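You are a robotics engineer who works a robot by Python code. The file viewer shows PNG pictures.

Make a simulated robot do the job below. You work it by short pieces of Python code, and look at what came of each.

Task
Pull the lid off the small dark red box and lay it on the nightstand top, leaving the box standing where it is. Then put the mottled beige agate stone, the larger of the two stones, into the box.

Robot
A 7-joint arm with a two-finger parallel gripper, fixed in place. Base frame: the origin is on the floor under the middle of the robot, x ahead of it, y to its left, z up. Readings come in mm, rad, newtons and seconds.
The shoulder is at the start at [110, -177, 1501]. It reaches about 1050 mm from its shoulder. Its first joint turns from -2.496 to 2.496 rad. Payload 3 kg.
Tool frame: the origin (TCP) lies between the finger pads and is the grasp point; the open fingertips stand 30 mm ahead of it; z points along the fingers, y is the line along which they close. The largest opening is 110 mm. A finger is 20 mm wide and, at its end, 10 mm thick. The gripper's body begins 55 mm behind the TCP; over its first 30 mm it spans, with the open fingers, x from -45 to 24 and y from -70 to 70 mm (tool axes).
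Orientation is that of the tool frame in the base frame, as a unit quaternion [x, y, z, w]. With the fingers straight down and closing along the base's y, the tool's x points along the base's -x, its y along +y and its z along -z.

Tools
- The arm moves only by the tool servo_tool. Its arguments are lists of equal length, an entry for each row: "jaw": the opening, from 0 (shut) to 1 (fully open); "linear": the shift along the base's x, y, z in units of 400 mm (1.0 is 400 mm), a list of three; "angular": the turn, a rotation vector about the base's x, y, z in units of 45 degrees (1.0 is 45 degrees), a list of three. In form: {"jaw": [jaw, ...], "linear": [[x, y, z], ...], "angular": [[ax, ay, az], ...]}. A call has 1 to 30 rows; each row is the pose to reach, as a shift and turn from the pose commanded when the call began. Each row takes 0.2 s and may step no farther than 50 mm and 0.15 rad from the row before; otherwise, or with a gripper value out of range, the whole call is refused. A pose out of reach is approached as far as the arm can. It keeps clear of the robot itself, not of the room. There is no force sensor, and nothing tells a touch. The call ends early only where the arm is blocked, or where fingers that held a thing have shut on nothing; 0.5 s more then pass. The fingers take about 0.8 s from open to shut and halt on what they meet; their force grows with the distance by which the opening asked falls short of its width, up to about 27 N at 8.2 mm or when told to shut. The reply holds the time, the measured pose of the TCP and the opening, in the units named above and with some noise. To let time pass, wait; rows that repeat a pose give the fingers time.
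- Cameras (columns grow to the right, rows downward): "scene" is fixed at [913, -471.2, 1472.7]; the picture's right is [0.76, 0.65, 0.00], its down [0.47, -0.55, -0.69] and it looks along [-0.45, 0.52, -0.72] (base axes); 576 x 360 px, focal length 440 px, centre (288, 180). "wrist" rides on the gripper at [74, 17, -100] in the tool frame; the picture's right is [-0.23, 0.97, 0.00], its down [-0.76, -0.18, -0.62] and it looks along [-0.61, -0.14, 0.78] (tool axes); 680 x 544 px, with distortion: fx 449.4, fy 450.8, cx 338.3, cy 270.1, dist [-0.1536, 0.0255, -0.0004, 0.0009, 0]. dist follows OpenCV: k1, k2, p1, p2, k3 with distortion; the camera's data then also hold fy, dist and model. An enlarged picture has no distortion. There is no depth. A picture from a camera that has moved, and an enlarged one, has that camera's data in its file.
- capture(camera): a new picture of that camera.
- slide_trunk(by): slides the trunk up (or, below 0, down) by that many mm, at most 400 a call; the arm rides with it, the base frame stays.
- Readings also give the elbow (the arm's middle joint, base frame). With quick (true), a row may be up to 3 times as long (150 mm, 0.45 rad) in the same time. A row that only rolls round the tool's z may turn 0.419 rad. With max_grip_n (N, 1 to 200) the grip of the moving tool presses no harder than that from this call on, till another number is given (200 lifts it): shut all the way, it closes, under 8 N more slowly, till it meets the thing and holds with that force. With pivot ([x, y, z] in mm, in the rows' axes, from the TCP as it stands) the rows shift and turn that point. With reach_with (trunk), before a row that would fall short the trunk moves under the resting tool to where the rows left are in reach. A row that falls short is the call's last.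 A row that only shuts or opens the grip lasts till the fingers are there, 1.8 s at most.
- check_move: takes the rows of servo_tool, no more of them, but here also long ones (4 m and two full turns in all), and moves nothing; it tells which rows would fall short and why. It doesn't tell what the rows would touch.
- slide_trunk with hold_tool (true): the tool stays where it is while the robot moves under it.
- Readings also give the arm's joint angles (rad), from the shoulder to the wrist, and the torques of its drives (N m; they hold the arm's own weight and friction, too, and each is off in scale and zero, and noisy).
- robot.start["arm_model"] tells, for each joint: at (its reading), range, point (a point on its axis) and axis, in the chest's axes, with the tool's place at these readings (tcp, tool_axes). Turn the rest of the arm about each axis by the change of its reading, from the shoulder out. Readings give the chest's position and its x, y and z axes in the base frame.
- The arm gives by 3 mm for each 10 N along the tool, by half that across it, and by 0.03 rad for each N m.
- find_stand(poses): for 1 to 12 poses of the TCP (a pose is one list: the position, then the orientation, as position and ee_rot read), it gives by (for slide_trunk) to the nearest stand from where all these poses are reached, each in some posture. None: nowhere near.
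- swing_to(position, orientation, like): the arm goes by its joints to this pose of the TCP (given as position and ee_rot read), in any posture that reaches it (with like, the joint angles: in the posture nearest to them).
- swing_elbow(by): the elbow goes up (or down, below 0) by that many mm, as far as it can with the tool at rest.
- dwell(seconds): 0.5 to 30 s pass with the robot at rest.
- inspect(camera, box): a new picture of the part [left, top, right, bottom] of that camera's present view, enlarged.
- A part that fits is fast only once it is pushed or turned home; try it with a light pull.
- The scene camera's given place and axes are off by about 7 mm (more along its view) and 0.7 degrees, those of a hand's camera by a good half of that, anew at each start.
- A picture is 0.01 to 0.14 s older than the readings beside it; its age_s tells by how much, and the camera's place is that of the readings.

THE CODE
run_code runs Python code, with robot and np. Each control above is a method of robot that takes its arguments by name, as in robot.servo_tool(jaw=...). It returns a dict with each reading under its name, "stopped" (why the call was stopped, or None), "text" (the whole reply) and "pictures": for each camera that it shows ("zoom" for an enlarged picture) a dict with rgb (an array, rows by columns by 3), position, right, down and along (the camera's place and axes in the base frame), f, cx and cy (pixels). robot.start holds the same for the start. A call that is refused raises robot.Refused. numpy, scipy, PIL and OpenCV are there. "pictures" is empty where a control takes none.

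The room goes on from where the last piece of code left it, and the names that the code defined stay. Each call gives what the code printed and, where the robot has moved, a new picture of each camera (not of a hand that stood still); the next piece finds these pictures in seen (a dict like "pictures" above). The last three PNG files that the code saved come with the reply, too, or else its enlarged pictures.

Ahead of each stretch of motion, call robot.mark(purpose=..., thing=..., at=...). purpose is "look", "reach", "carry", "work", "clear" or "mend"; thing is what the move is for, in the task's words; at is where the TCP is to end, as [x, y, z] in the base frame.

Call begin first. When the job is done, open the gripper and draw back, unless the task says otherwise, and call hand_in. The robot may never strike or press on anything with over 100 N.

Request:
begin()

```text
The code runs in /workdir/runs/start0.
time: 0.0
position: [313.7, 212.9, 992.5]
ee_rot: [0.0, 1.0, 0.0, 0.0]
grip_width: 110.0
joint angles: [-0.834, 0.134, -0.63, 0.487, -1.438, -0.686, 0.428]
joint torques: [-0.46, 11.27, -3.78, 0.62, 0.08, 0.08, 0.13]
elbow: [114.7, 124.9, 1194.8]
trunk travel left (down, up): [-808.0, 82.0]
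chest position: [-0.4, -0.4, 1416.6]
chest axes: [[1.0, 0.0, -0.0005], [0.0, 1.0, 0.0], [0.0005, 0.0, 1.0]]
at 0 s; pictures: scene, wrist
```

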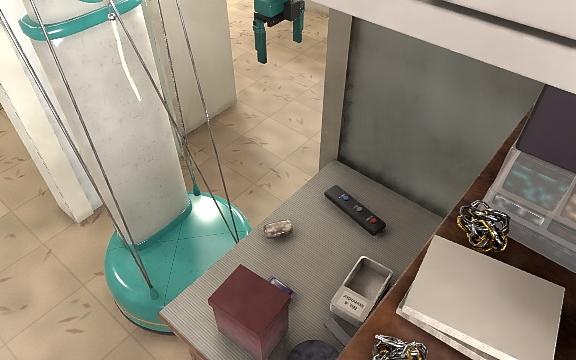

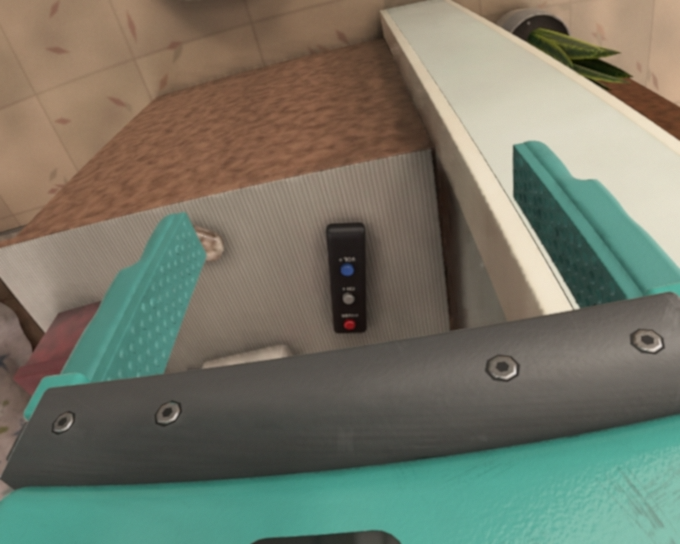

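```python
import cv2, json
from PIL import Image
print({k:v for k,v in robot.start.items() if k not in ('pictures',)})
for c,p in robot.start['pictures'].items():
    print(c,{k:v for k,v in p.items() if k!='rgb'})
z1=robot.inspect(camera='scene',box=[150,150,450,360])
z2=robot.inspect(camera='scene',box=[195,250,325,360])
z3=robot.inspect(camera='scene',box=[245,205,310,255])
for z in (z1,z2,z3):
    p=z['pictures']['zoom'];print({k:v for k,v in p.items() if k!='rgb'},p['rgb'].shape)
```

```text
{'stopped': None, 'text': 'time: 0.0\nposition: [313.7, 212.9, 992.5]\nee_rot: [0.0, 1.0, 0.0, 0.0]\ngrip_width: 110.0\njoint angles: [-0.834, 0.134, -0.63, 0.487, -1.438, -0.686, 0.428]\njoint torques: [-0.46, 11.27, -3.78, 0.62, 0.08, 0.08, 0.13]\nelbow: [114.7, 124.9, 1194.8]\ntrunk travel left (down, up): [-808.0, 82.0]\nchest position: [-0.4, -0.4, 1416.6]\nchest axes: [[1.0, 0.0, -0.0005], [0.0, 1.0, 0.0], [0.0005, 0.0, 1.0]]', 'time': 0.0, 'position': [313.7, 212.9, 992.5], 'ee_rot': [0.0, 1.0, 0.0, 0.0], 'grip_width': 110.0, 'joint angles': [-0.834, 0.134, -0.63, 0.487, -1.438, -0.686, 0.428], 'joint torques': [-0.46, 11.27, -3.78, 0.62, 0.08, 0.08, 0.13], 'elbow': [114.7, 124.9, 1194.8], 'trunk travel left (down, up)': [-808.0, 82.0], 'chest position': [-0.4, -0.4, 1416.6], 'chest axes': [[1.0, 0.0, -0.0005], [0.0, 1.0, 0.0], [0.0005, 0.0, 1.0]], 'arm_model': {'at': [-0.83374, 0.13509, -0.63006, 0.4866, -1.43885, -0.68679, 0.42691], 'range': [[-2.46091, 2.46091], [-0.41888, 0.64577], [-0.62832, 0.62832], [-0.29671, 0.64577], [-2.86234, 2.86234], [-0.68068, 0.68068], [-3.00197, 3.00197]], 'point': [[109.2, -177.1, 85.2], [126.9, -157.8, -127.2], [129.8, -97.6, -235.4], [117.9, 125.4, -223.5], [170.2, 149.2, -192.9], [313.5, 214.3, -228.2], [313.5, 214.2, -288.2]], 'axis':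 [[0.0005, 0.0, -1.0], [2.2214, -2.0163, 0.0012], [-1.2349, -1.361, -0.789], [1.9167, 0.2892, -3.4989], [0.8032, 0.3658, 0.4702], [1.2418, -2.7309, 0.0032], [0.0006, -0.0009, -1.0]], 'slides': [False, False, False, False, False, False, False], 'tcp': [313.6, 214.1, -423.2], 'tool_axes': [[-1.0, 0.0002, -0.0006], [0.0002, 1.0, -0.0009], [0.0006, -0.0009, -1.0]]}}
scene {'position': array([ 913. , -471.2, 1472.7]), 'right': array([0.7566, 0.6539, 0.    ]), 'down': array([ 0.4711, -0.545 , -0.6936]), 'along': array([-0.4535,  0.5247, -0.7204]), 'f': 440.3, 'cx': 288.0, 'cy': 180.0, 'age_s': 0.107}
wrist {'position': array([ 241.4,  230. , 1093.1]), 'right': array([ 2.287e-01,  9.735e-01, -7.000e-04]), 'down': array([ 0.7608, -0.1782,  0.624 ]), 'along': array([ 0.6074, -0.1433, -0.7814]), 'f': 449.4, 'cx': 338.3, 'cy': 270.1, 'fy': 450.8, 'dist': array([-0.1536,  0.0255, -0.0004,  0.0009,  0.    ]), 'model': 'radial', 'age_s': 0.111}
{'position': array([ 913. , -471.2, 1472.7]), 'right': array([0.7566, 0.6539, 0.    ]), 'down': array([ 0.4711, -0.545 , -0.6936]), 'along': array([-0.4535,  0.5247, -0.7204]), 'f': 754.7, 'cx': 267.4, 'cy': 51.4, 'age_s': 0.107} (360, 576, 3)
{'position': array([ 913. , -471.2, 1472.7]), 'right': array([0.7566, 0.6539, 0.    ]), 'down': array([ 0.4711, -0.545 , -0.6936]), 'along': array([-0.4535,  0.5247, -0.7204]), 'f': 1440.9, 'cx': 379.6, 'cy': -229.1, 'age_s': 0.107} (360, 576, 3)
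{'position': array([ 913. , -471.2, 1472.7]), 'right': array([0.7566, 0.6539, 0.    ]), 'down': array([ 0.4711, -0.545 , -0.6936]), 'along': array([-0.4535,  0.5247, -0.7204]), 'f': 3169.9, 'cx': 363.6, 'cy': -180.0, 'age_s': 0.107} (360, 576, 3)
at 0 s; pictures: 002_zoom.png, 003_zoom.png, 004_zoom.png
```

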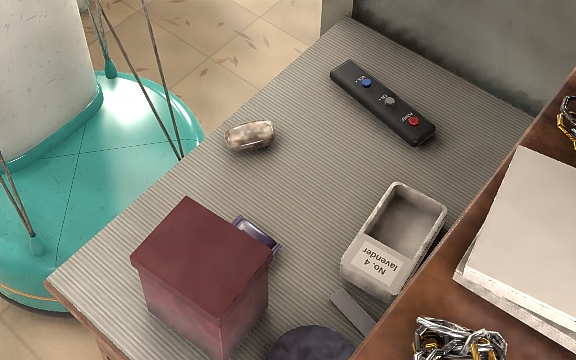

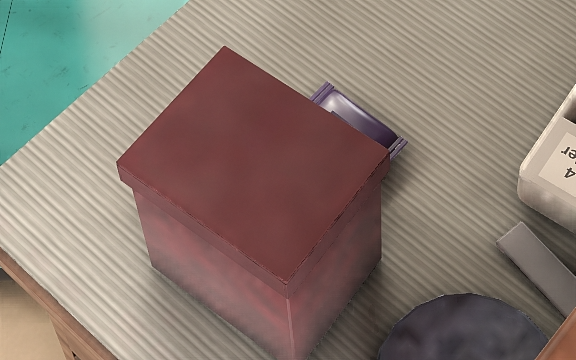

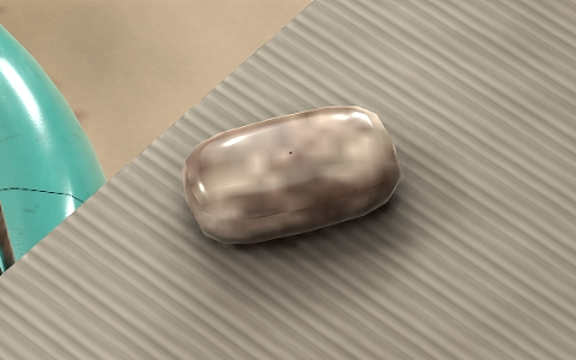

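```python
S0=robot.start['pictures']['scene'];W0=robot.start['pictures']['wrist']
Zbox=z2['pictures']['zoom'];Zst=z3['pictures']['zoom'];Z1=z1['pictures']['zoom']
w1=robot.inspect(camera='wrist',box=[270,190,470,350])['pictures']['zoom']
w2=robot.inspect(camera='wrist',box=[0,200,270,420])['pictures']['zoom']
s4=robot.inspect(camera='scene',box=[300,150,440,240])['pictures']['zoom']
for p in (w1,w2,s4):print({k:v for k,v in p.items() if k!='rgb'},p['rgb'].shape)
```

```text
{'position': array([ 241.4,  230. , 1093.1]), 'right': array([ 2.287e-01,  9.735e-01, -7.000e-04]), 'down': array([ 0.7608, -0.1782,  0.624 ]), 'along': array([ 0.6074, -0.1433, -0.7814]), 'f': 1505.3, 'cx': 231.0, 'cy': 272.9, 'age_s': 0.111} (545, 680, 3)
{'position': array([ 241.4,  230. , 1093.1]), 'right': array([ 2.287e-01,  9.735e-01, -7.000e-04]), 'down': array([ 0.7608, -0.1782,  0.624 ]), 'along': array([ 0.6074, -0.1433, -0.7814]), 'f': 971.8, 'cx': 828.4, 'cy': 173.4, 'age_s': 0.111} (545, 680, 3)
{'position': array([ 913. , -471.2, 1472.7]), 'right': array([0.7566, 0.6539, 0.    ]), 'down': array([ 0.4711, -0.545 , -0.6936]), 'along': array([-0.4535,  0.5247, -0.7204]), 'f': 1761.1, 'cx': -40.0, 'cy': 120.0, 'age_s': 0.107} (360, 576, 3)
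at 0 s; pictures: 005_zoom.png, 006_zoom.png, 007_zoom.png
```

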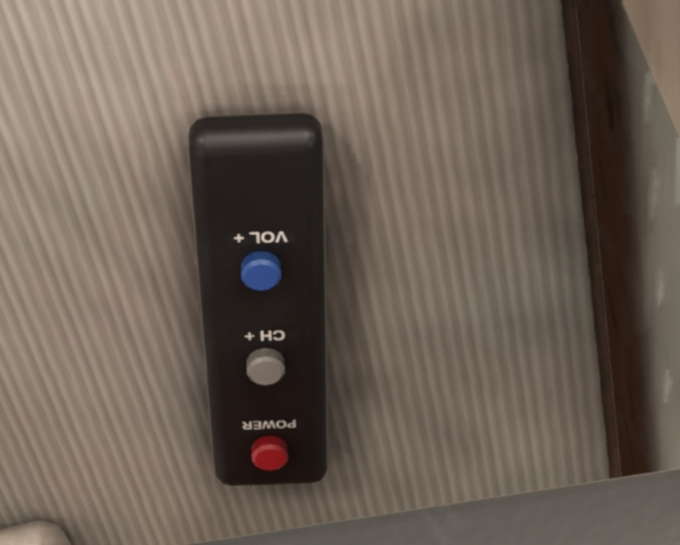

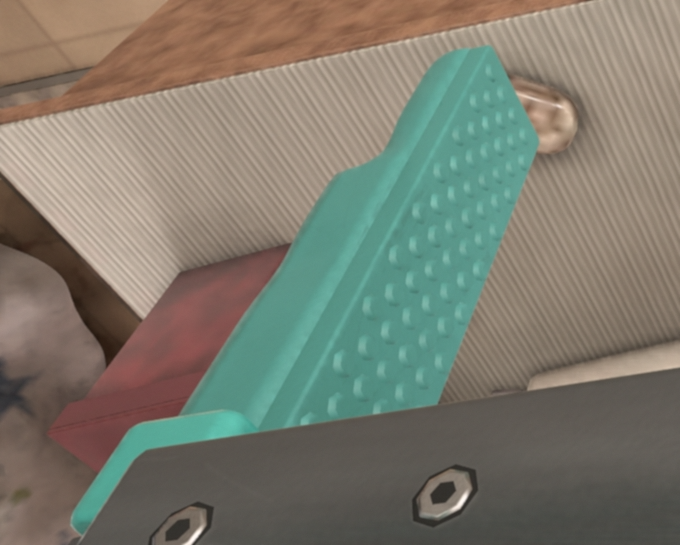

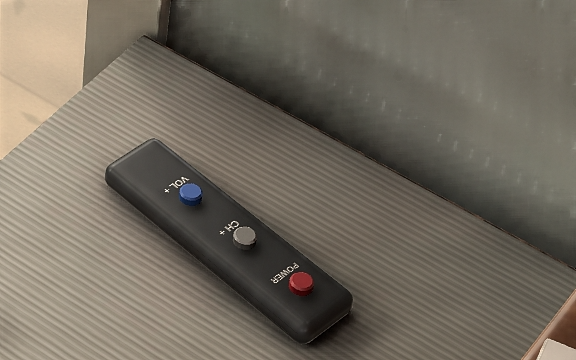

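```python
def ray(p,u,v):
    if 'dist' in p and p['dist'] is not None:
        K=np.array([[p['f'],0,p['cx']],[0,p.get('fy',p['f']),p['cy']],[0,0,1]])
        x,y=cv2.undistortPointsIter(np.array([[[u,v]]],float),K,np.array(p['dist']),None,None,(3,100,1e-9))[0,0]
    else:
        x,y=(u-p['cx'])/p['f'],(v-p['cy'])/p['f']
    d=p['right']*x+p['down']*y+p['along']
    return np.array(p['position'],float),d/np.linalg.norm(d)
def onz(p,u,v,z):
    o,d=ray(p,u,v);return o+d*(z-o[2])/d[2]
def tri(*obs):
    A=np.zeros((3,3));b=np.zeros(3);rs=[ray(*o) for o in obs]
    for o,d in rs:
        M=np.eye(3)-np.outer(d,d);A+=M;b+=M@o
    X=np.linalg.solve(A,b)
    return X.round(1),[round(float(np.linalg.norm(np.cross(X-o,d))),1) for o,d in rs]
def proj(p,X):
    d=np.array(X,float)-p['position'];x,y,z=d@p['right'],d@p['down'],d@p['along'];x/=z;y/=z
    if 'dist' in p:
        k1,k2,p1,p2,k3=p['dist'];r=x*x+y*y;f=1+k1*r+k2*r*r+k3*r**3
        x,y=x*f+2*p1*x*y+p2*(r+2*x*x),y*f+p1*(r+2*y*y)+2*p2*x*y
    return np.array([p['cx']+p['f']*x,p['cy']+p.get('fy',p['f'])*y])
print('blue',tri((w1,261,273),(s4,190,191)))
print('grey',tri((w1,266,369),(s4,244,235)))
print('red',tri((w1,270,456),(s4,301,280)))
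print('corner',tri((W0,432,150),(s4,145,36)))
print('corner2',tri((Z1,44,282),(w2,-32,129)))
print('lid corner',tri((Zbox,117,162),(w2,50,433)))
print('lid corner low',tri((Zbox,120,180),(w2,68,405)))
print('box base',tri((Zbox,152,264),(w2,181,272)))
```

```text
blue (array([559.9, 159.5, 679. ]), [6.9, 6.9])
grey (array([604.3, 151.7, 679.5]), [6.8, 6.8])
red (array([648.4, 144. , 680.4]), [6.3, 6.3])
corner (array([443.4, 275.2, 653.8]), [7.9, 7.9])
corner2 (array([ 443.5, -323.6,  646.5]), [3.5, 3.5])
lid corner (array([ 561.7, -272.1,  777.7]), [3.7, 3.7])
lid corner low (array([ 561.3, -273.2,  759.5]), [3.4, 3.4])
box base (array([ 564.3, -268.2,  654.5]), [3.8, 3.8])
at 0 s; pictures: none, as the robot has not moved
```

```python
for z in (765,778):
    C=[onz(Zbox,u,v,z) for u,v in [(117,162),(223,45),(388,151),(287,282)]]
    print(np.round(C,1),[round(np.linalg.norm(C[i]-C[(i+1)%4]),1) for i in range(4)],np.mean(C,0))
    print([np.degrees(np.arctan2(*(C[(i+1)%4]-C[i])[[1,0]])) for i in range(4)])
print('base',[onz(Zbox,u,v,652).round() for u,v in [(152,264),(382,260)]])
print('stone',[onz(Zst,u,v,667).round() for u,v in [(185,195),(398,155),(290,175),(280,115),(300,235)]])
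print('purple',[onz(Zbox,u,v,657).round() for u,v in [(328,82),(408,140),(310,100),(392,160)]])
print('tin',[onz(Z1,u,v,690).round() for u,v in [(395,182),(447,207),(341,265),(395,297)]])
print('disc',[onz(Zbox,u,v,665).round() for u,v in [(378,355),(460,293),(550,345)]])
print('table',[onz(Z1,u,v,652).round() for u,v in [(44,282),(351,16),(533,114),(130,358)]])
a=robot.inspect(camera='scene',box=[288,180,576,360])
a=robot.inspect(camera='scene',box=[288,0,576,180])
a=robot.inspect(camera='scene',box=[260,250,400,360])
```

```text
[[ 552.  -270.6  765. ]
 [ 542.6 -180.6  765. ]
 [ 658.5 -169.8  765. ]
 [ 667.7 -259.3  765. ]] [np.float64(90.4), np.float64(116.5), np.float64(90.0), np.float64(116.2)] [ 605.1988069 -220.0740505  765.       ]
[np.float64(95.967361871645), np.float64(5.340881825946838), np.float64(-84.17536735358908), np.float64(-174.4374777949021)]
[[ 558.6 -274.3  778. ]
 [ 549.4 -186.   778. ]
 [ 663.2 -175.3  778. ]
 [ 672.2 -263.2  778. ]] [np.float64(88.8), np.float64(114.3), np.float64(88.3), np.float64(114.1)] [ 610.85291953 -224.68707486  778.        ]
[np.float64(95.96736187164501), np.float64(5.340881825946879), np.float64(-84.17536735358905), np.float64(-174.4374777949021)]
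base [array([ 560., -270.,  652.]), array([ 662., -179.,  652.])]
stone [array([471., -46., 667.]), array([512.,  10., 667.]), array([491., -18., 667.]), array([472.,  -2., 667.]), array([509., -34., 667.])]
purple [array([ 558., -112.,  657.]), array([ 624., -110.,  657.]), array([ 558., -129.,  657.]), array([ 626., -127.,  657.])]
tin [array([686.,  33., 690.]), array([753.,  44., 690.]), array([ 703., -100.,  690.]), array([770., -92., 690.])]
disc [array([ 701., -227.,  665.]), array([ 713., -169.,  665.]), array([ 770., -159.,  665.])]
table [array([ 443., -326.,  652.]), array([446., 272., 652.]), array([757., 277., 652.]), array([ 586., -320.,  652.])]
at 0 s; pictures: 008_zoom.png, 009_zoom.png, 010_zoom.png
```

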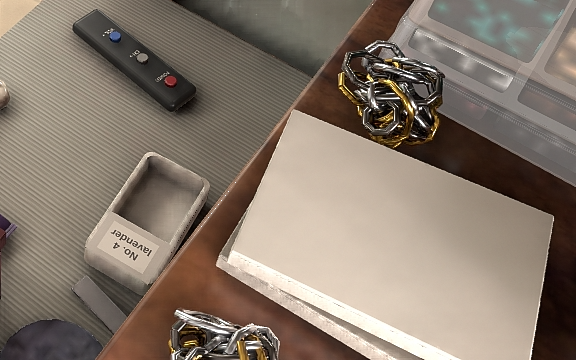

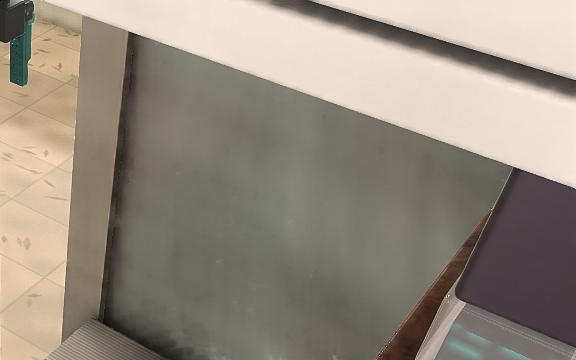

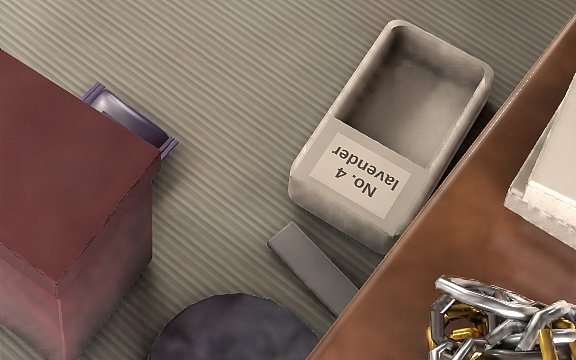

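```python
for z in (800,900,1000,1100,1200,1300):
    print(z,'shelf',onz(S0,338,358,z).round(),onz(S0,530,112,z).round(),'white',onz(S0,312,1,z).round(),onz(S0,575,93,z).round())
from scipy.spatial.transform import Rotation as R, Slerp
st={k:robot.start[k] for k in ('position','ee_rot','grip_width')}
cmdP=np.array(robot.start['position'],float);cmdR=R.from_quat(robot.start['ee_rot']);cmdJ=1.0
R0=R.from_quat([0,1,0,0])
def yawR(deg,pitch=0):return R.from_euler('z',deg,degrees=True)*R.from_euler('y',pitch,degrees=True)*R0
def rows(poses):
    return dict(jaw=[float(j) for p,r,j in poses],linear=[((np.array(p)-cmdP)/400).tolist() for p,r,j in poses],angular=[((r*cmdR.inv()).as_rotvec()/(np.pi/4)).tolist() for p,r,j in poses])
print(robot.check_move(**rows([([450,-50,950],yawR(3),1),([570,-225,880],yawR(5.6),1),([610,-225,785],yawR(5.6),1),([610,-225,860],yawR(5.6),1),([590,50,800],yawR(5.6),1),([590,50,685],yawR(5.6),1),([490,-18,685],yawR(54),1)]))['text'])
```

```text
800 shelf [ 794. -217.  800.] [792. 591. 800.] white [-13. 729. 800.] [851. 750. 800.]
900 shelf [ 812. -255.  900.] [810. 433. 900.] white [124. 550. 900.] [861. 568. 900.]
1000 shelf [ 829. -292. 1000.] [ 828.  275. 1000.] white [ 262.  372. 1000.] [ 870.  387. 1000.]
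1100 shelf [ 847. -330. 1100.] [ 846.  117. 1100.] white [ 400.  193. 1100.] [ 879.  205. 1100.]
1200 shelf [ 865. -368. 1200.] [ 864.  -41. 1200.] white [ 537.   15. 1200.] [ 888.   24. 1200.]
1300 shelf [ 882. -406. 1300.] [ 882. -199. 1300.] white [ 675. -163. 1300.] [ 897. -158. 1300.]
every row is in reach
at 0 s; pictures: scene, wrist
```

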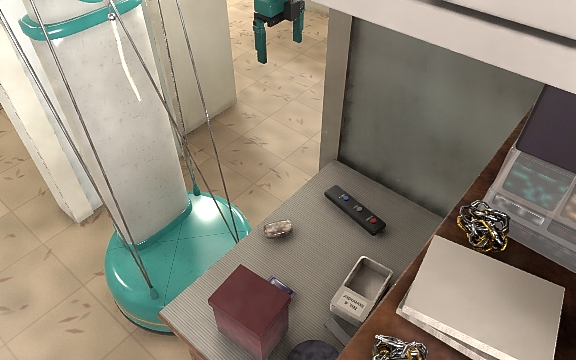

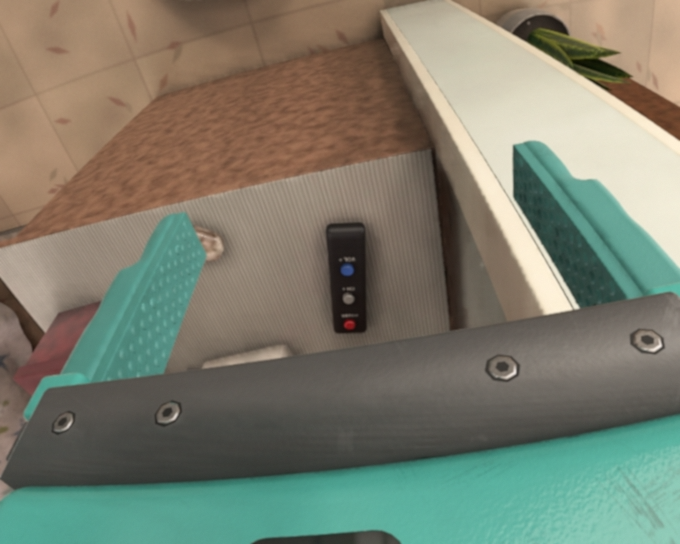

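```python
from scipy.interpolate import PchipInterpolator
def plan(wps,step=42,rstep=0.13,nmin=2):
    P=[cmdP]+[np.array(w[0],float) for w in wps];Rs=[cmdR]+[w[1] for w in wps];J=[cmdJ]+[w[2] for w in wps]
    L=[max(np.linalg.norm(P[i+1]-P[i])/step,(Rs[i+1]*Rs[i].inv()).magnitude()/rstep,1e-3) for i in range(len(wps))]
    s=np.r_[0,np.cumsum(L)];f=PchipInterpolator(s,np.array(P));sl=Slerp(s,R.concatenate(Rs))
    n=max(nmin,int(np.ceil(s[-1]))+1)
    while True:
        w=np.ones(n)
        if n>=3:w[0]=w[-1]=0.5
        t=np.minimum(np.cumsum(w)/w.sum()*s[-1],s[-1])
        out=[(f(x),sl(x),np.interp(x,s,J)) for x in t]
        prev=[(cmdP,cmdR,cmdJ)]+out[:-1]
        if all(np.linalg.norm(a[0]-b[0])<49 and (a[1]*b[1].inv()).magnitude()<0.148 for a,b in zip(out,prev)):return out
        n+=1
def run(poses,**kw):
    global cmdP,cmdR,cmdJ,last
    last=robot.servo_tool(**rows(poses),**kw)
    cmdP,cmdR,cmdJ=np.array(poses[-1][0],float),poses[-1][1],poses[-1][2]
    print(last['text']);
    if last['stopped']:print('STOPPED',last['stopped'])
    return last
def save(p,name):Image.fromarray(p['rgb'] if isinstance(p,dict) else p).save(name)
robot.mark(purpose='reach',thing='lid of the small dark red box',at=[610,-225,785])
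r=run(plan([([425,10,955],yawR(2.5),1)]))
W1=robot.capture(camera='wrist')['pictures']['wrist']
```

```text
time: 2.2
position: [424.2, 11.0, 954.4]
ee_rot: [-0.022, 1.0, -0.001, 0.001]
grip_width: 110.0
joint angles: [-0.55, 0.084, -0.548, 0.588, -1.41, -0.693, -0.293]
joint torques: [-0.82, 10.25, -1.72, 0.68, 0.01, -0.02, 0.17]
elbow: [214.8, 64.4, 1150.5]
joints allow a turn about the tool's z of: [3.316, -2.618]
trunk travel left (down, up): [-808.0, 82.0]
chest position: [0.3, -0.9, 1416.1]
chest axes: [[1.0, 0.0, -0.0009], [0.0, 1.0, 0.0005], [0.0009, -0.0005, 1.0]]
at 2 s; pictures: scene, wrist
```

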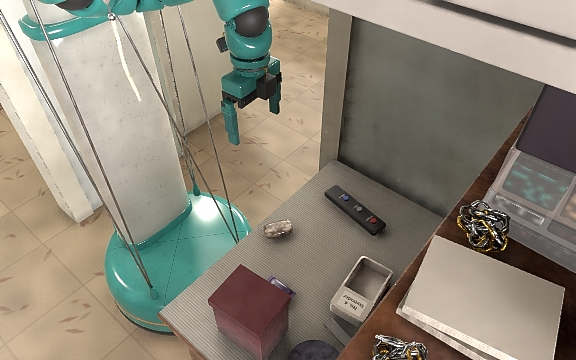

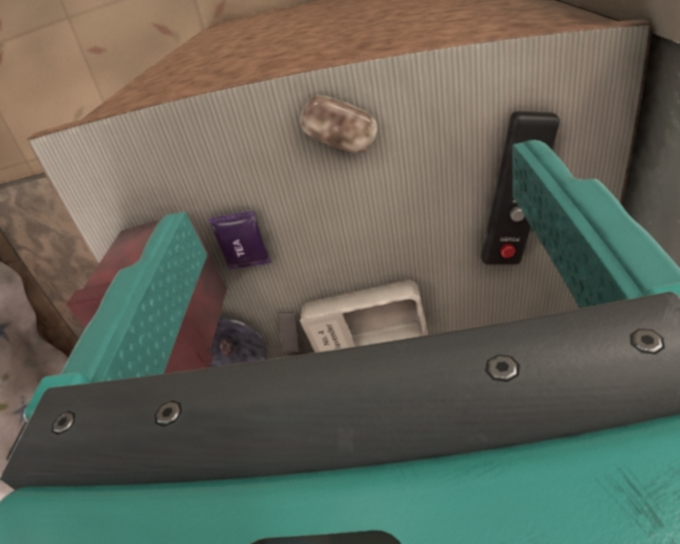

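```python
a1=robot.inspect(camera='wrist',box=[280,75,400,171])['pictures']['zoom']
a2=robot.inspect(camera='wrist',box=[180,260,330,380])['pictures']['zoom']
a3=robot.inspect(camera='wrist',box=[10,110,290,380])['pictures']['zoom']
print('red',tri((w1,270,456),(W1,508,252)))
print('grey',tri((w1,266,369),(W1,517,214)))
print('corner',tri((W0,432,150),(W1,649,25)))
print('corner2',tri((w2,-32,129),(W1,30,140)))
print('lid',tri((w2,50,433),(W1,68,305)))
```

```text
red (array([651.6, 148.7, 682.9]), [0.1, 0.1])
grey (array([607.2, 156.6, 681.7]), [0.8, 0.8])
corner (array([446.9, 280.8, 657.2]), [0.7, 0.7])
corner2 (array([ 441.7, -305.8,  657.4]), [1.3, 1.3])
lid (array([ 553.3, -252. ,  788.1]), [0.3, 0.3])
at 2 s; pictures: 016_zoom.png, 017_zoom.png, 018_zoom.png
```

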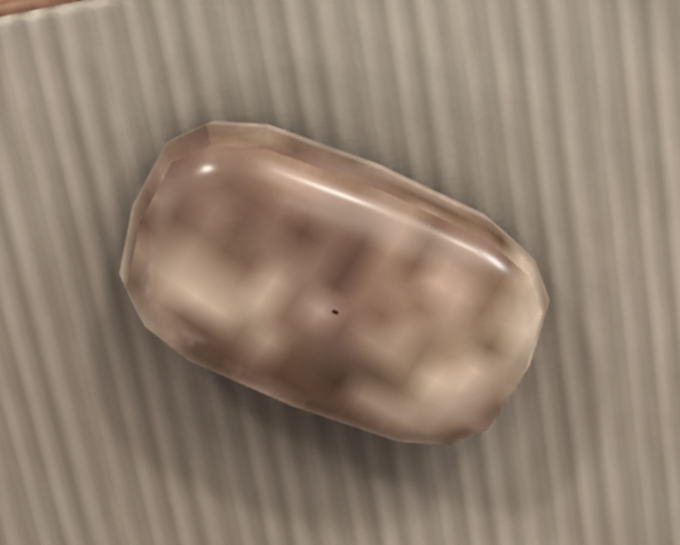

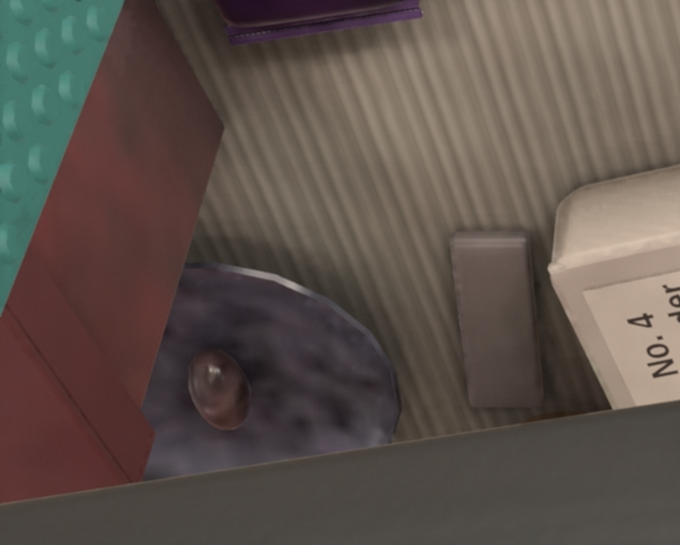

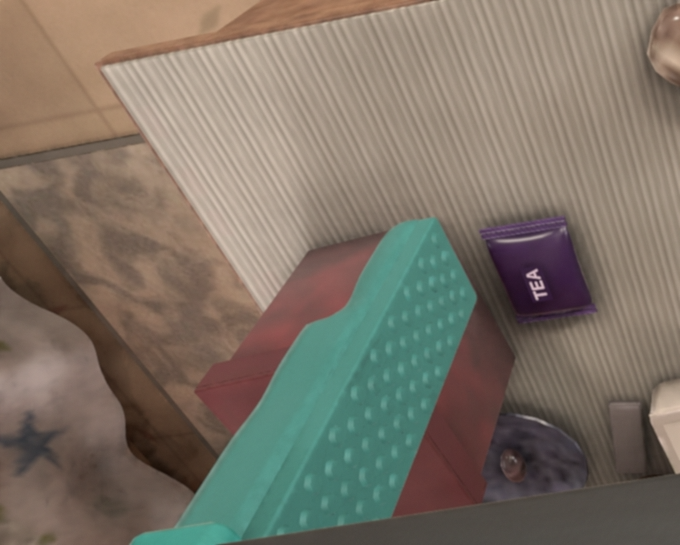

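```python
Sg1=robot.inspect(camera='scene',box=[205,70,315,150])['pictures']['zoom'];T1=(np.array(last['position']),R.from_quat(last['ee_rot']))
r=run(plan([([585,-218,880],yawR(5.6),1)]))
W2=robot.capture(camera='wrist')['pictures']['wrist']
Sg2=robot.inspect(camera='scene',box=[160,190,300,300])['pictures']['zoom'];T2=(np.array(last['position']),R.from_quat(last['ee_rot']))
```

```text
time: 4.7
position: [586.3, -217.0, 879.2]
ee_rot: [-0.049, 0.999, 0.0, 0.0]
grip_width: 110.0
joint angles: [0.529, 0.101, -0.515, 0.387, -1.025, -0.621, -0.609]
joint torques: [-0.77, 11.03, -6.3, 2.04, 0.02, -0.02, 0.17]
elbow: [392.5, -106.6, 1111.6]
joints allow a turn about the tool's z of: [3.491, -2.443]
trunk travel left (down, up): [-808.0, 82.0]
chest position: [2.0, -1.9, 1416.2]
chest axes: [[1.0, -0.0002, -0.0015], [0.0002, 1.0, 0.0013], [0.0015, -0.0013, 1.0]]
at 5 s; pictures: scene, wrist, 019_zoom.png, 022_zoom.png
```

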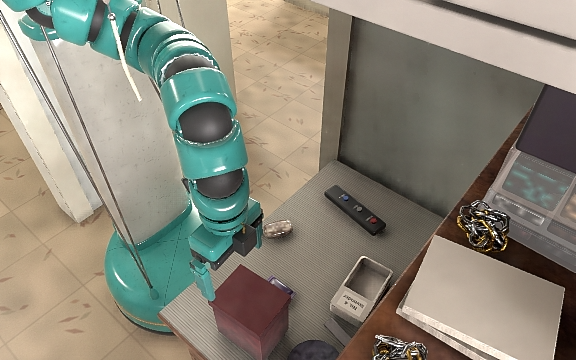

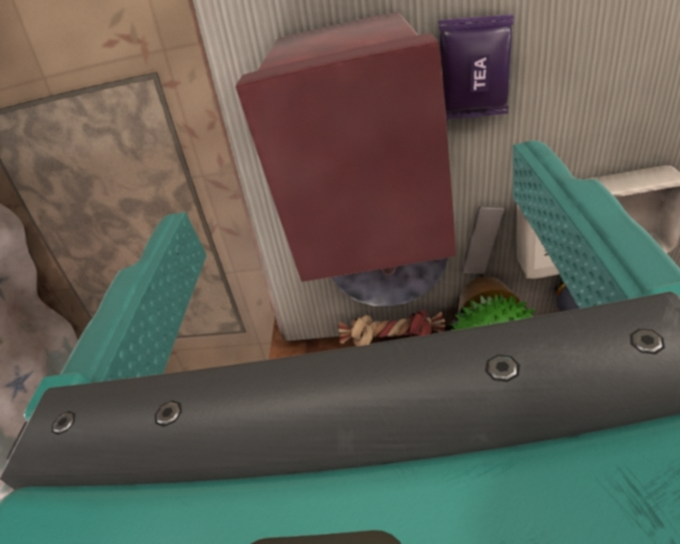

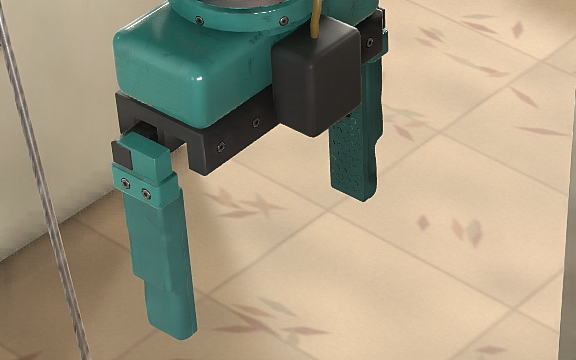

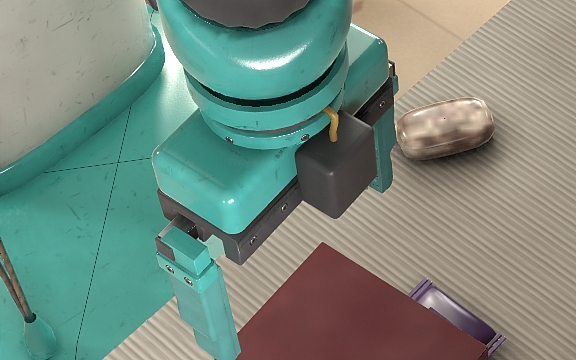

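```python
b1=robot.inspect(camera='wrist',box=[190,0,560,296])['pictures']['zoom']
b2=robot.inspect(camera='wrist',box=[130,190,255,290])['pictures']['zoom']
b3=robot.inspect(camera='wrist',box=[480,125,605,225])['pictures']['zoom']
for sy in (-1,1):
  for sx in (-1,1):
    X=T2[0]+T2[1].apply([10*sx,55*sy,30]);print(sx,sy,proj(b2 if sy<0 else b3,X).round(),proj(Sg2,X).round(),proj(Sg1,T1[0]+T1[1].apply([10*sx,55*sy,30])).round(),proj(Sg1,T1[0]+T1[1].apply([10*sx,65*sy,30])).round())
```

```text
-1 -1 [420. 360.] [261. 333.] [222. 312.] [206. 324.]
1 -1 [296. 124.] [230. 312.] [188. 293.] [171. 305.]
-1 1 [150. 393.] [400. 180.] [386. 187.] [400. 176.]
1 1 [152. 123.] [370. 162.] [352. 170.] [366. 160.]
at 5 s; pictures: 024_zoom.png, 025_zoom.png, 026_zoom.png
```

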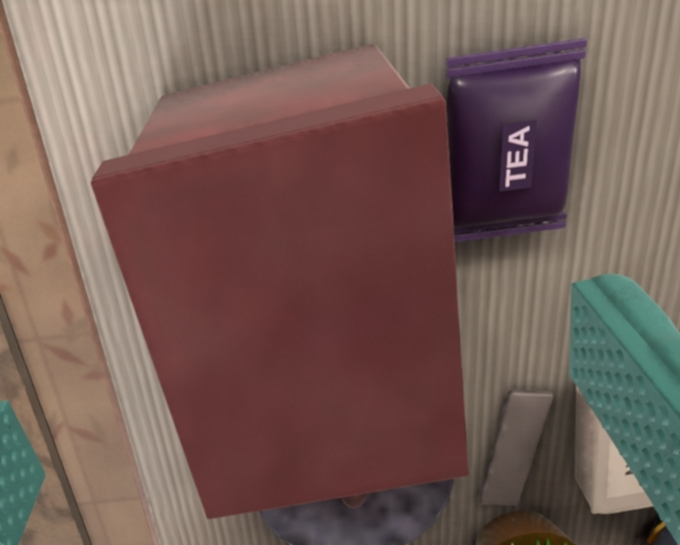

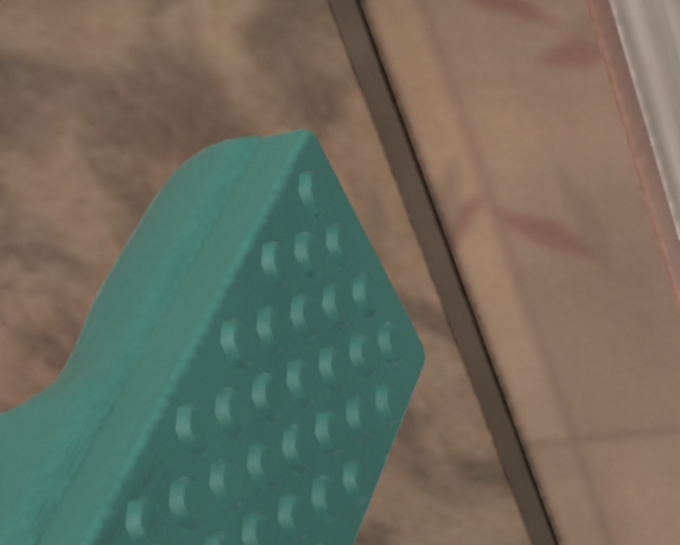

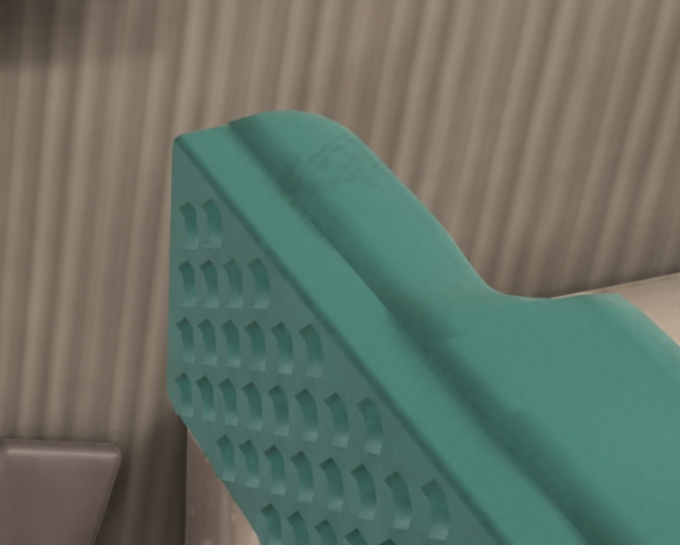

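```python
from scipy.optimize import least_squares
def isscene(p):return abs(p['position'][0]-913)<0.5 and abs(p['position'][2]-1472.7)<0.5
def corr(p,x=None):
    x=CAL if x is None else x
    e=x[:6] if isscene(p) else x[6:12]
    M=np.array([p['right'],p['down'],p['along']]).T
    M2=M@R.from_rotvec(e[3:6]/1000).as_matrix()
    q=dict(p);q['position']=np.array(p['position'])+M@e[:3];q['right'],q['down'],q['along']=M2.T;return q
obs={
'blue':[(w1,261,273),(s4,190,191)],
'grey':[(w1,266,369),(s4,244,235),(W1,517,214)],
'red':[(w1,270,456),(s4,301,280),(W1,508,252)],
'tc1':[(W0,432,150),(s4,145,36),(W1,649,25)],
'tc2':[(Z1,44,282),(a3,100,66)],
'L0':[(Zbox,117,162),(w2,50,433),(a3,195,391),(b1,92,183)],
'L1':[(Zbox,223,45),(b1,445,98)],
'L2':[(Zbox,388,151),(b1,468,475)],
'L3':[(Zbox,287,282),(b1,207,518)],
'L0low':[(Zbox,120,180),(w2,68,405),(b1,103,162),(a3,213,365)],
'B0':[(Zbox,152,264),(w2,181,272),(a3,310,250),(b1,162,96)],
'B2':[(Zbox,382,260),(a2,224,127)],
'dot':[(Zst,291,152),(a1,335,312)],
'tea1':[(Zbox,328,82),(a3,565,218),(b1,586,40)],
'tea2':[(Zbox,408,140),(a3,596,311),(b1,565,227)],
}
fixed=[]
for (sx,sy,p,u,v) in [(-1,-1,b2,427,357),(1,-1,b2,311,127),(-1,1,b3,167,400),(1,1,b3,173,135)]:
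    fixed.append((T2[0]+T2[1].apply([10*sx,55*sy,30]),p,u,v))
for (sx,y,u,v) in [(-1,-65,185,342),(1,-65,147,321),(-1,55,364,203),(1,55,330,186)]:
    fixed.append((T1[0]+T1[1].apply([10*sx,y,30]),Sg1,u,v))
def BA():
    global CAL,PT
    names=list(obs)
    def res(x):
        out=list(x[:3]/[5,5,9])+list(x[3:6]/9)+list(x[6:9]/3)+list(x[9:12]/5)
        for i,n in enumerate(names):
            X=x[12+3*i:15+3*i]
            for p,u,v in obs[n]:
                o,d=ray(corr(p,x),u,v);out+=list(np.cross(X-o,d)/(0.4+0.0015*np.linalg.norm(X-o)))
        for X,p,u,v in fixed:
            o,d=ray(corr(p,x),u,v);out+=list(np.cross(X-o,d)/(1.2 if isscene(p) else 0.7))
        return out
    x0=np.r_[np.zeros(12),np.concatenate([tri(*obs[n])[0] for n in names])]
    s=least_squares(res,x0,loss='soft_l1');CAL=s.x[:12];print(CAL.round(1),s.cost)
    PT={n:s.x[12+3*i:15+3*i] for i,n in enumerate(names)}
    for n in names:print(n,PT[n].round(1),tri(*[(corr(p),u,v) for p,u,v in obs[n]])[1])
BA()
C=[PT['L%d'%i] for i in range(4)]
print([round(np.linalg.norm(C[i]-C[(i+1)%4]),1) for i in range(4)],np.mean(C,0),[np.degrees(np.arctan2(*(C[(i+1)%4]-C[i])[[1,0]])) for i in range(4)])
```

```text
[ 2.6 -3.4  1.3  4.3  8.3  0.6 -1.8  0.1 -0.2  2.8  4.5 -0.6] 6.88925337845852
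blue [561.2 165.8 682.8] [0.1, 0.1]
grey [605.5 157.5 681.9] [0.7, 0.6, 1.2]
red [649.9 149.7 683. ] [0.3, 0.6, 0.7]
tc1 [445.1 281.2 657.6] [0.8, 0.1, 0.8]
tc2 [ 443.5 -312.3  649.5] [0.6, 0.6]
L0 [ 560.4 -262.5  778.4] [0.4, 0.5, 0.8, 0.4]
L1 [ 552.1 -173.5  780.8] [0.7, 0.7]
L2 [ 665.9 -164.3  781.2] [0.3, 0.3]
L3 [ 673.8 -253.1  779.9] [0.4, 0.4]
L0low [ 559.9 -262.9  760.3] [0.4, 0.9, 0.4, 0.9]
B0 [ 563.1 -258.2  656.2] [0.2, 0.9, 1.0, 0.2]
B2 [ 664.5 -167.7  655.4] [0.4, 0.4]
dot [491.7  -1.7 676.4] [0.3, 0.3]
tea1 [ 563.6 -101.8  666.4] [0.3, 0.2, 0.1]
tea2 [ 629.9 -102.1  667.4] [0.7, 1.0, 0.6]
[np.float64(89.5), np.float64(114.2), np.float64(89.2), np.float64(113.8)] [ 613.04011023 -213.34014413  780.09710486] [np.float64(95.33532773335173), np.float64(4.616436545080936), np.float64(-84.8794156521077), np.float64(-175.23269413698384)]
at 5 s; pictures: none, as the robot has not moved
```

```python
robot.mark(purpose='reach',thing='lid of the small dark red box',at=[613,-213.5,794])
r=run(plan([([611,-214,835],yawR(5.0),1),([612.5,-214,794.5],yawR(5.0),1)],step=28))
W3=robot.capture(camera='wrist')['pictures']['wrist'];T3=(np.array(last['position']),R.from_quat(last['ee_rot']))
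Sg3=robot.inspect(camera='scene',box=[175,240,325,360])['pictures']['zoom']
```

```text
time: 6.2
position: [612.9, -211.6, 794.1]
ee_rot: [-0.045, 0.999, 0.0, -0.002]
grip_width: 110.0
joint angles: [0.702, 0.126, -0.456, 0.258, -0.827, -0.531, -0.372]
joint torques: [-0.75, 11.69, -8.28, 2.41, -0.05, 0.05, 0.11]
elbow: [405.3, -149.1, 1076.0]
joints allow a turn about the tool's z of: [3.316, -2.618]
trunk travel left (down, up): [-808.0, 82.0]
chest position: [2.1, -2.1, 1416.2]
chest axes: [[1.0, 0.0, -0.0016], [0.0, 1.0, 0.0014], [0.0016, -0.0014, 1.0]]
at 6 s; pictures: scene, wrist, 029_zoom.png
```

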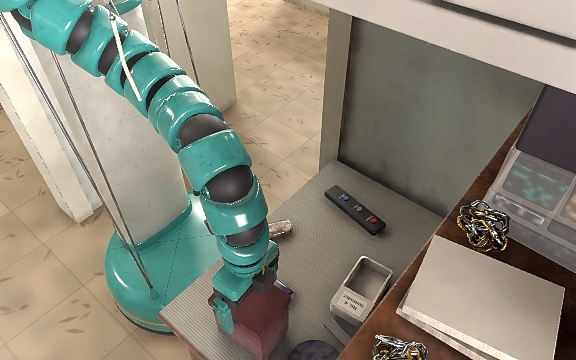

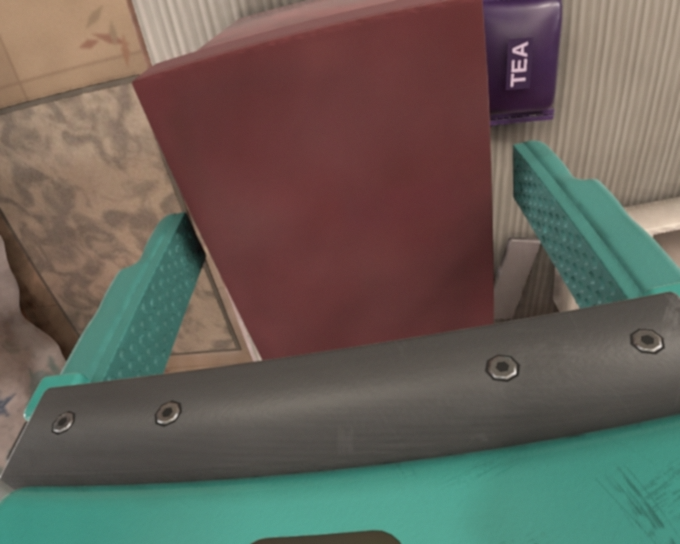

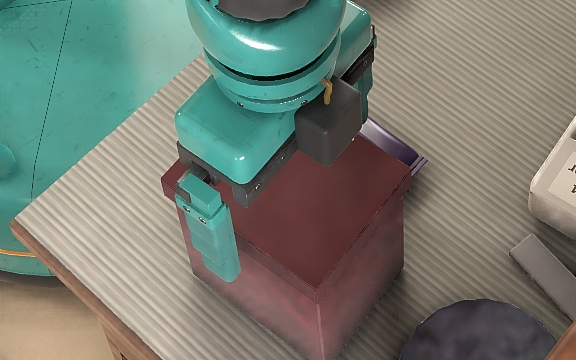

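```python
obs['L0'].append((W3,133,82));obs['tea2'].append((W3,553,119))
BA()
zt=np.mean([PT['L%d'%i][2] for i in range(4)])
for u,v in [(133,82),(262,360),(484,5),(494,320)]:
    print(T3[1].inv().apply(onz(corr(W3),u,v,zt)-T3[0]).round(1))
```

```text
[ 1.8 -3.3  0.7  4.5  9.6 -1.  -2.1 -0.2 -0.2  0.8  6.1  0.8] 8.120381678018052
blue [561.8 166.2 683.4] [0.2, 0.2]
grey [606.1 157.8 682.6] [0.7, 0.5, 1.2]
red [650.5 150.1 683.8] [0.3, 0.6, 0.7]
tc1 [445.7 281.6 658.2] [0.8, 0.1, 0.8]
tc2 [ 444.2 -312.   648.9] [0.6, 0.6]
L0 [ 561.  -262.4  778. ] [0.5, 0.5, 0.9, 0.3, 0.5]
L1 [ 552.3 -173.3  780.4] [0.6, 0.6]
L2 [ 666.3 -164.1  781.1] [0.2, 0.2]
L3 [ 674.2 -253.   779.8] [0.5, 0.5]
L0low [ 560.2 -262.7  760.1] [0.4, 0.9, 0.3, 0.9]
B0 [ 563.6 -257.9  656. ] [0.2, 0.9, 1.0, 0.3]
B2 [ 665.2 -167.4  655.5] [0.4, 0.4]
dot [492.2  -1.3 676.6] [0.3, 0.3]
tea1 [ 564.2 -101.4  666.4] [0.3, 0.3, 0.2]
tea2 [ 630.9 -101.8  668.1] [0.6, 1.3, 0.2, 1.0]
[ 56.2 -44.9  14.5]
[-52.9 -46.6  14.1]
[53.4 44.1 14.5]
[-51.9  43.3  14.1]
at 6 s; pictures: none, as the robot has not moved
```

```python
robot.mark(purpose='work',thing='lid of the small dark red box',at=[613,-214,822])
r=run([(cmdP+[0,-1,0],cmdR,0.9),(cmdP+[0,-1,0],cmdR,0.0)],max_grip_n=15)
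print(r['grip_width'])
if 84<r['grip_width']<93:
    r=run([(cmdP+[0,0,dz],cmdR,0.0) for dz in (3,7,12,17,22,28)])
Sg4=robot.inspect(camera='scene',box=[175,240,325,360])['pictures']['zoom']
```

```text
time: 8.0
position: [613.2, -214.8, 794.6]
ee_rot: [-0.045, 0.999, 0.0, -0.001]
grip_width: 89.4
joint angles: [0.702, 0.126, -0.454, 0.258, -0.826, -0.531, -0.374]
joint torques: [-0.49, 11.32, -8.07, 2.53, 0.04, 0.01, 0.1]
elbow: [404.0, -151.8, 1076.6]
joints allow a turn about the tool's z of: [3.316, -2.618]
trunk travel left (down, up): [-808.0, 82.0]
chest position: [2.1, -2.1, 1416.2]
chest axes: [[1.0, 0.0, -0.0016], [0.0, 1.0, 0.0014], [0.0016, -0.0014, 1.0]]
89.4
time: 9.6
position: [612.2, -213.3, 822.7]
ee_rot: [-0.045, 0.999, 0.0, -0.002]
grip_width: 89.3
joint angles: [0.656, 0.122, -0.469, 0.291, -0.862, -0.562, -0.419]
joint torques: [-0.81, 11.64, -8.04, 2.69, -0.04, 0.06, 0.18]
elbow: [407.0, -142.6, 1088.9]
joints allow a turn about the tool's z of: [3.316, -2.618]
trunk travel left (down, up): [-808.0, 82.0]
chest position: [2.2, -2.1, 1416.1]
chest axes: [[1.0, 0.0, -0.0017], [0.0, 1.0, 0.0014], [0.0017, -0.0014, 1.0]]
at 10 s; pictures: scene, wrist, 033_zoom.png
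```

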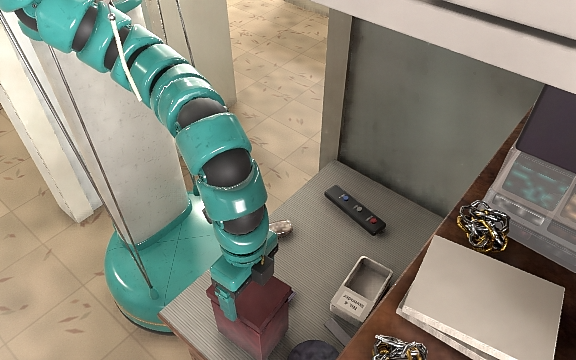

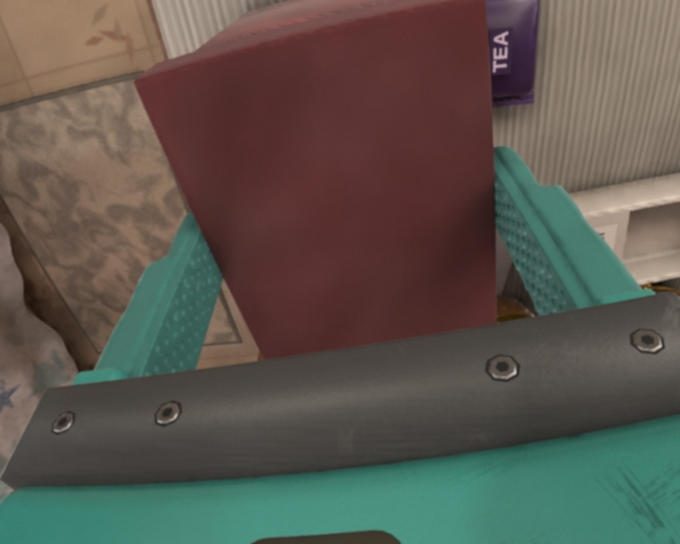

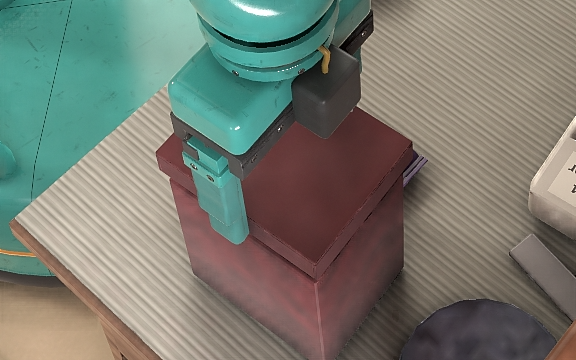

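```python
cW1=corr(W1)
print('tin base',[onz(corr(a2),u,v,656).round() for u,v in [(575,190),(678,168)]],onz(cW1,412,281,656).round())
print('remote',[onz(cW1,u,v,670).round() for u,v in [(510,115),(482,260)]])
print('stone',[onz(corr(a1),u,v,667).round() for u,v in [(140,190),(530,370),(385,165),(270,398),(335,283)]])
print('stone',[onz(corr(Zst),u,v,667).round() for u,v in [(185,195),(398,155),(280,115),(300,235),(291,175)]])
def ortho(p,z,x0=420,x1=800,y0=-330,y1=290,s=1.5):
    xs,ys=np.meshgrid(np.arange(x0,x1,1/s),np.arange(y0,y1,1/s),indexing='ij')
    uv=proj(corr(p),np.stack([xs,ys,np.full_like(xs,z)],-1)).astype(np.float32)
    return cv2.remap(p['rgb'],uv[0],uv[1],cv2.INTER_LINEAR)
im=ortho(W1,656)
c=np.array([603,50,0]);q=[c+R.from_euler('z',3,degrees=True).apply([a*57,b*45,0]) for a,b in [(-1,-1),(-1,1),(1,1),(1,-1)]]
cv2.polylines(im,[np.int32([[(p[1]+330)*1.5,(p[0]-420)*1.5] for p in q])],True,(0,255,0),1);save(im,'o.png')
save(np.hstack([ortho(a1,667,440,545,-55,55,4),ortho(Zst,667,440,545,-55,55,4)]),'o2.png')
pl=plan([([612,-195,848],yawR(5),0),([607,-60,835],yawR(4),0),([603,40,770],yawR(3),0),([603,50,700],yawR(3),0)],step=38)
print(np.round([p[0] for p in pl]));print(robot.check_move(**rows(pl))['text'])
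```

```text
tin base [array([705., -81., 656.]), array([702., -51., 656.])] [695.  48. 656.]
remote [array([507., 151., 670.]), array([667., 126., 670.])]
stone [array([471., -29., 667.]), array([512.,  28., 667.]), array([474.,  10., 667.]), array([508., -15., 667.]), array([491.,  -1., 667.])]
stone [array([473., -31., 667.]), array([514.,  25., 667.]), array([474.,  13., 667.]), array([511., -19., 667.]), array([493.,  -3., 667.])]
[[ 612. -205.  841.]
 [ 611. -178.  848.]
 [ 610. -142.  845.]
 [ 609. -103.  841.]
 [ 607.  -66.  836.]
 [ 606.  -31.  826.]
 [ 604.    5.  808.]
 [ 603.   33.  784.]
 [ 603.   44.  756.]
 [ 603.   49.  720.]
 [ 603.   50.  700.]]
every row is in reach
at 10 s; pictures: scene, wrist, o.png, o2.png
```

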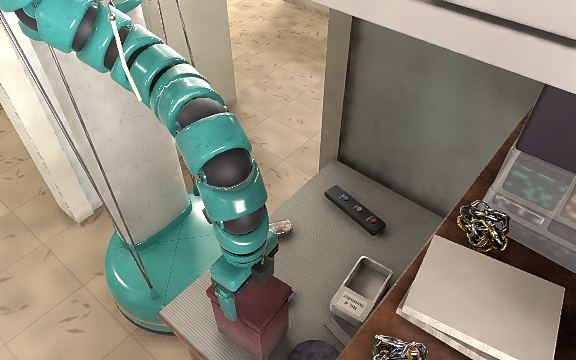

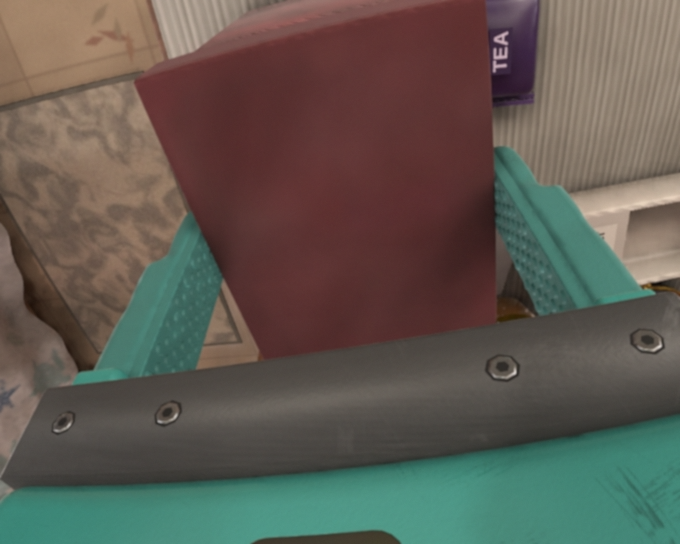

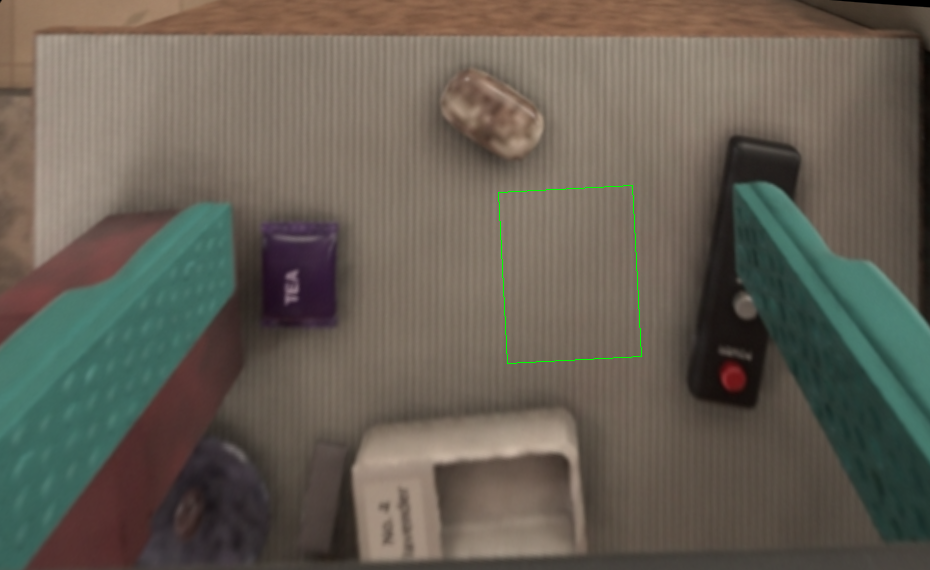

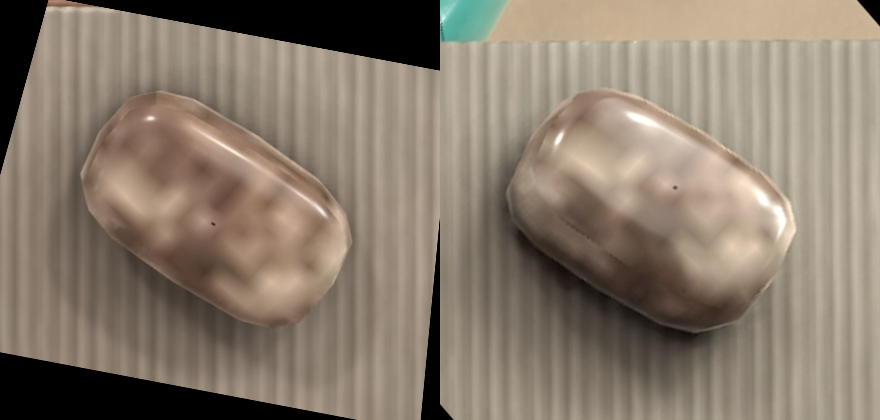

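```python
robot.mark(purpose='carry',thing='lid of the small dark red box',at=[610,46,690])
pl=plan([([612,-195,848],yawR(5),0),([611,-60,835],yawR(5),0),([610,36,770],yawR(5),0),([610,45,702],yawR(5),0)],step=38)
pl+=[(np.array([610,45,z]),yawR(5),0) for z in (694,689.5)]
r=run(pl)
Sg5=robot.inspect(camera='scene',box=[255,190,385,290])['pictures']['zoom']
Sb5=robot.inspect(camera='scene',box=[195,250,325,360])['pictures']['zoom']
```

```text
time: 13.8
position: [608.7, 45.9, 703.3]
ee_rot: [-0.042, 0.999, 0.002, -0.003]
grip_width: 89.3
joint angles: [-0.457, 0.293, 0.019, 0.054, 0.031, -0.365, 0.325]
joint torques: [-0.4, 17.26, 0.71, 3.79, 0.08, -0.03, 0.14]
elbow: [443.7, -24.9, 1069.8]
out of reach, approached as far as the arm can: row 12 (row 12: the arm can't take that pose from this posture; short by 9.0 mm and 0.0 rad)
joints allow a turn about the tool's z of: [2.618, -3.316]
trunk travel left (down, up): [-808.0, 82.0]
chest position: [3.1, -0.7, 1416.8]
chest axes: [[1.0, 0.0, -0.0018], [0.0, 1.0, 0.0006], [0.0018, -0.0006, 1.0]]
at 14 s; pictures: scene, wrist, 038_zoom.png, 039_zoom.png
```

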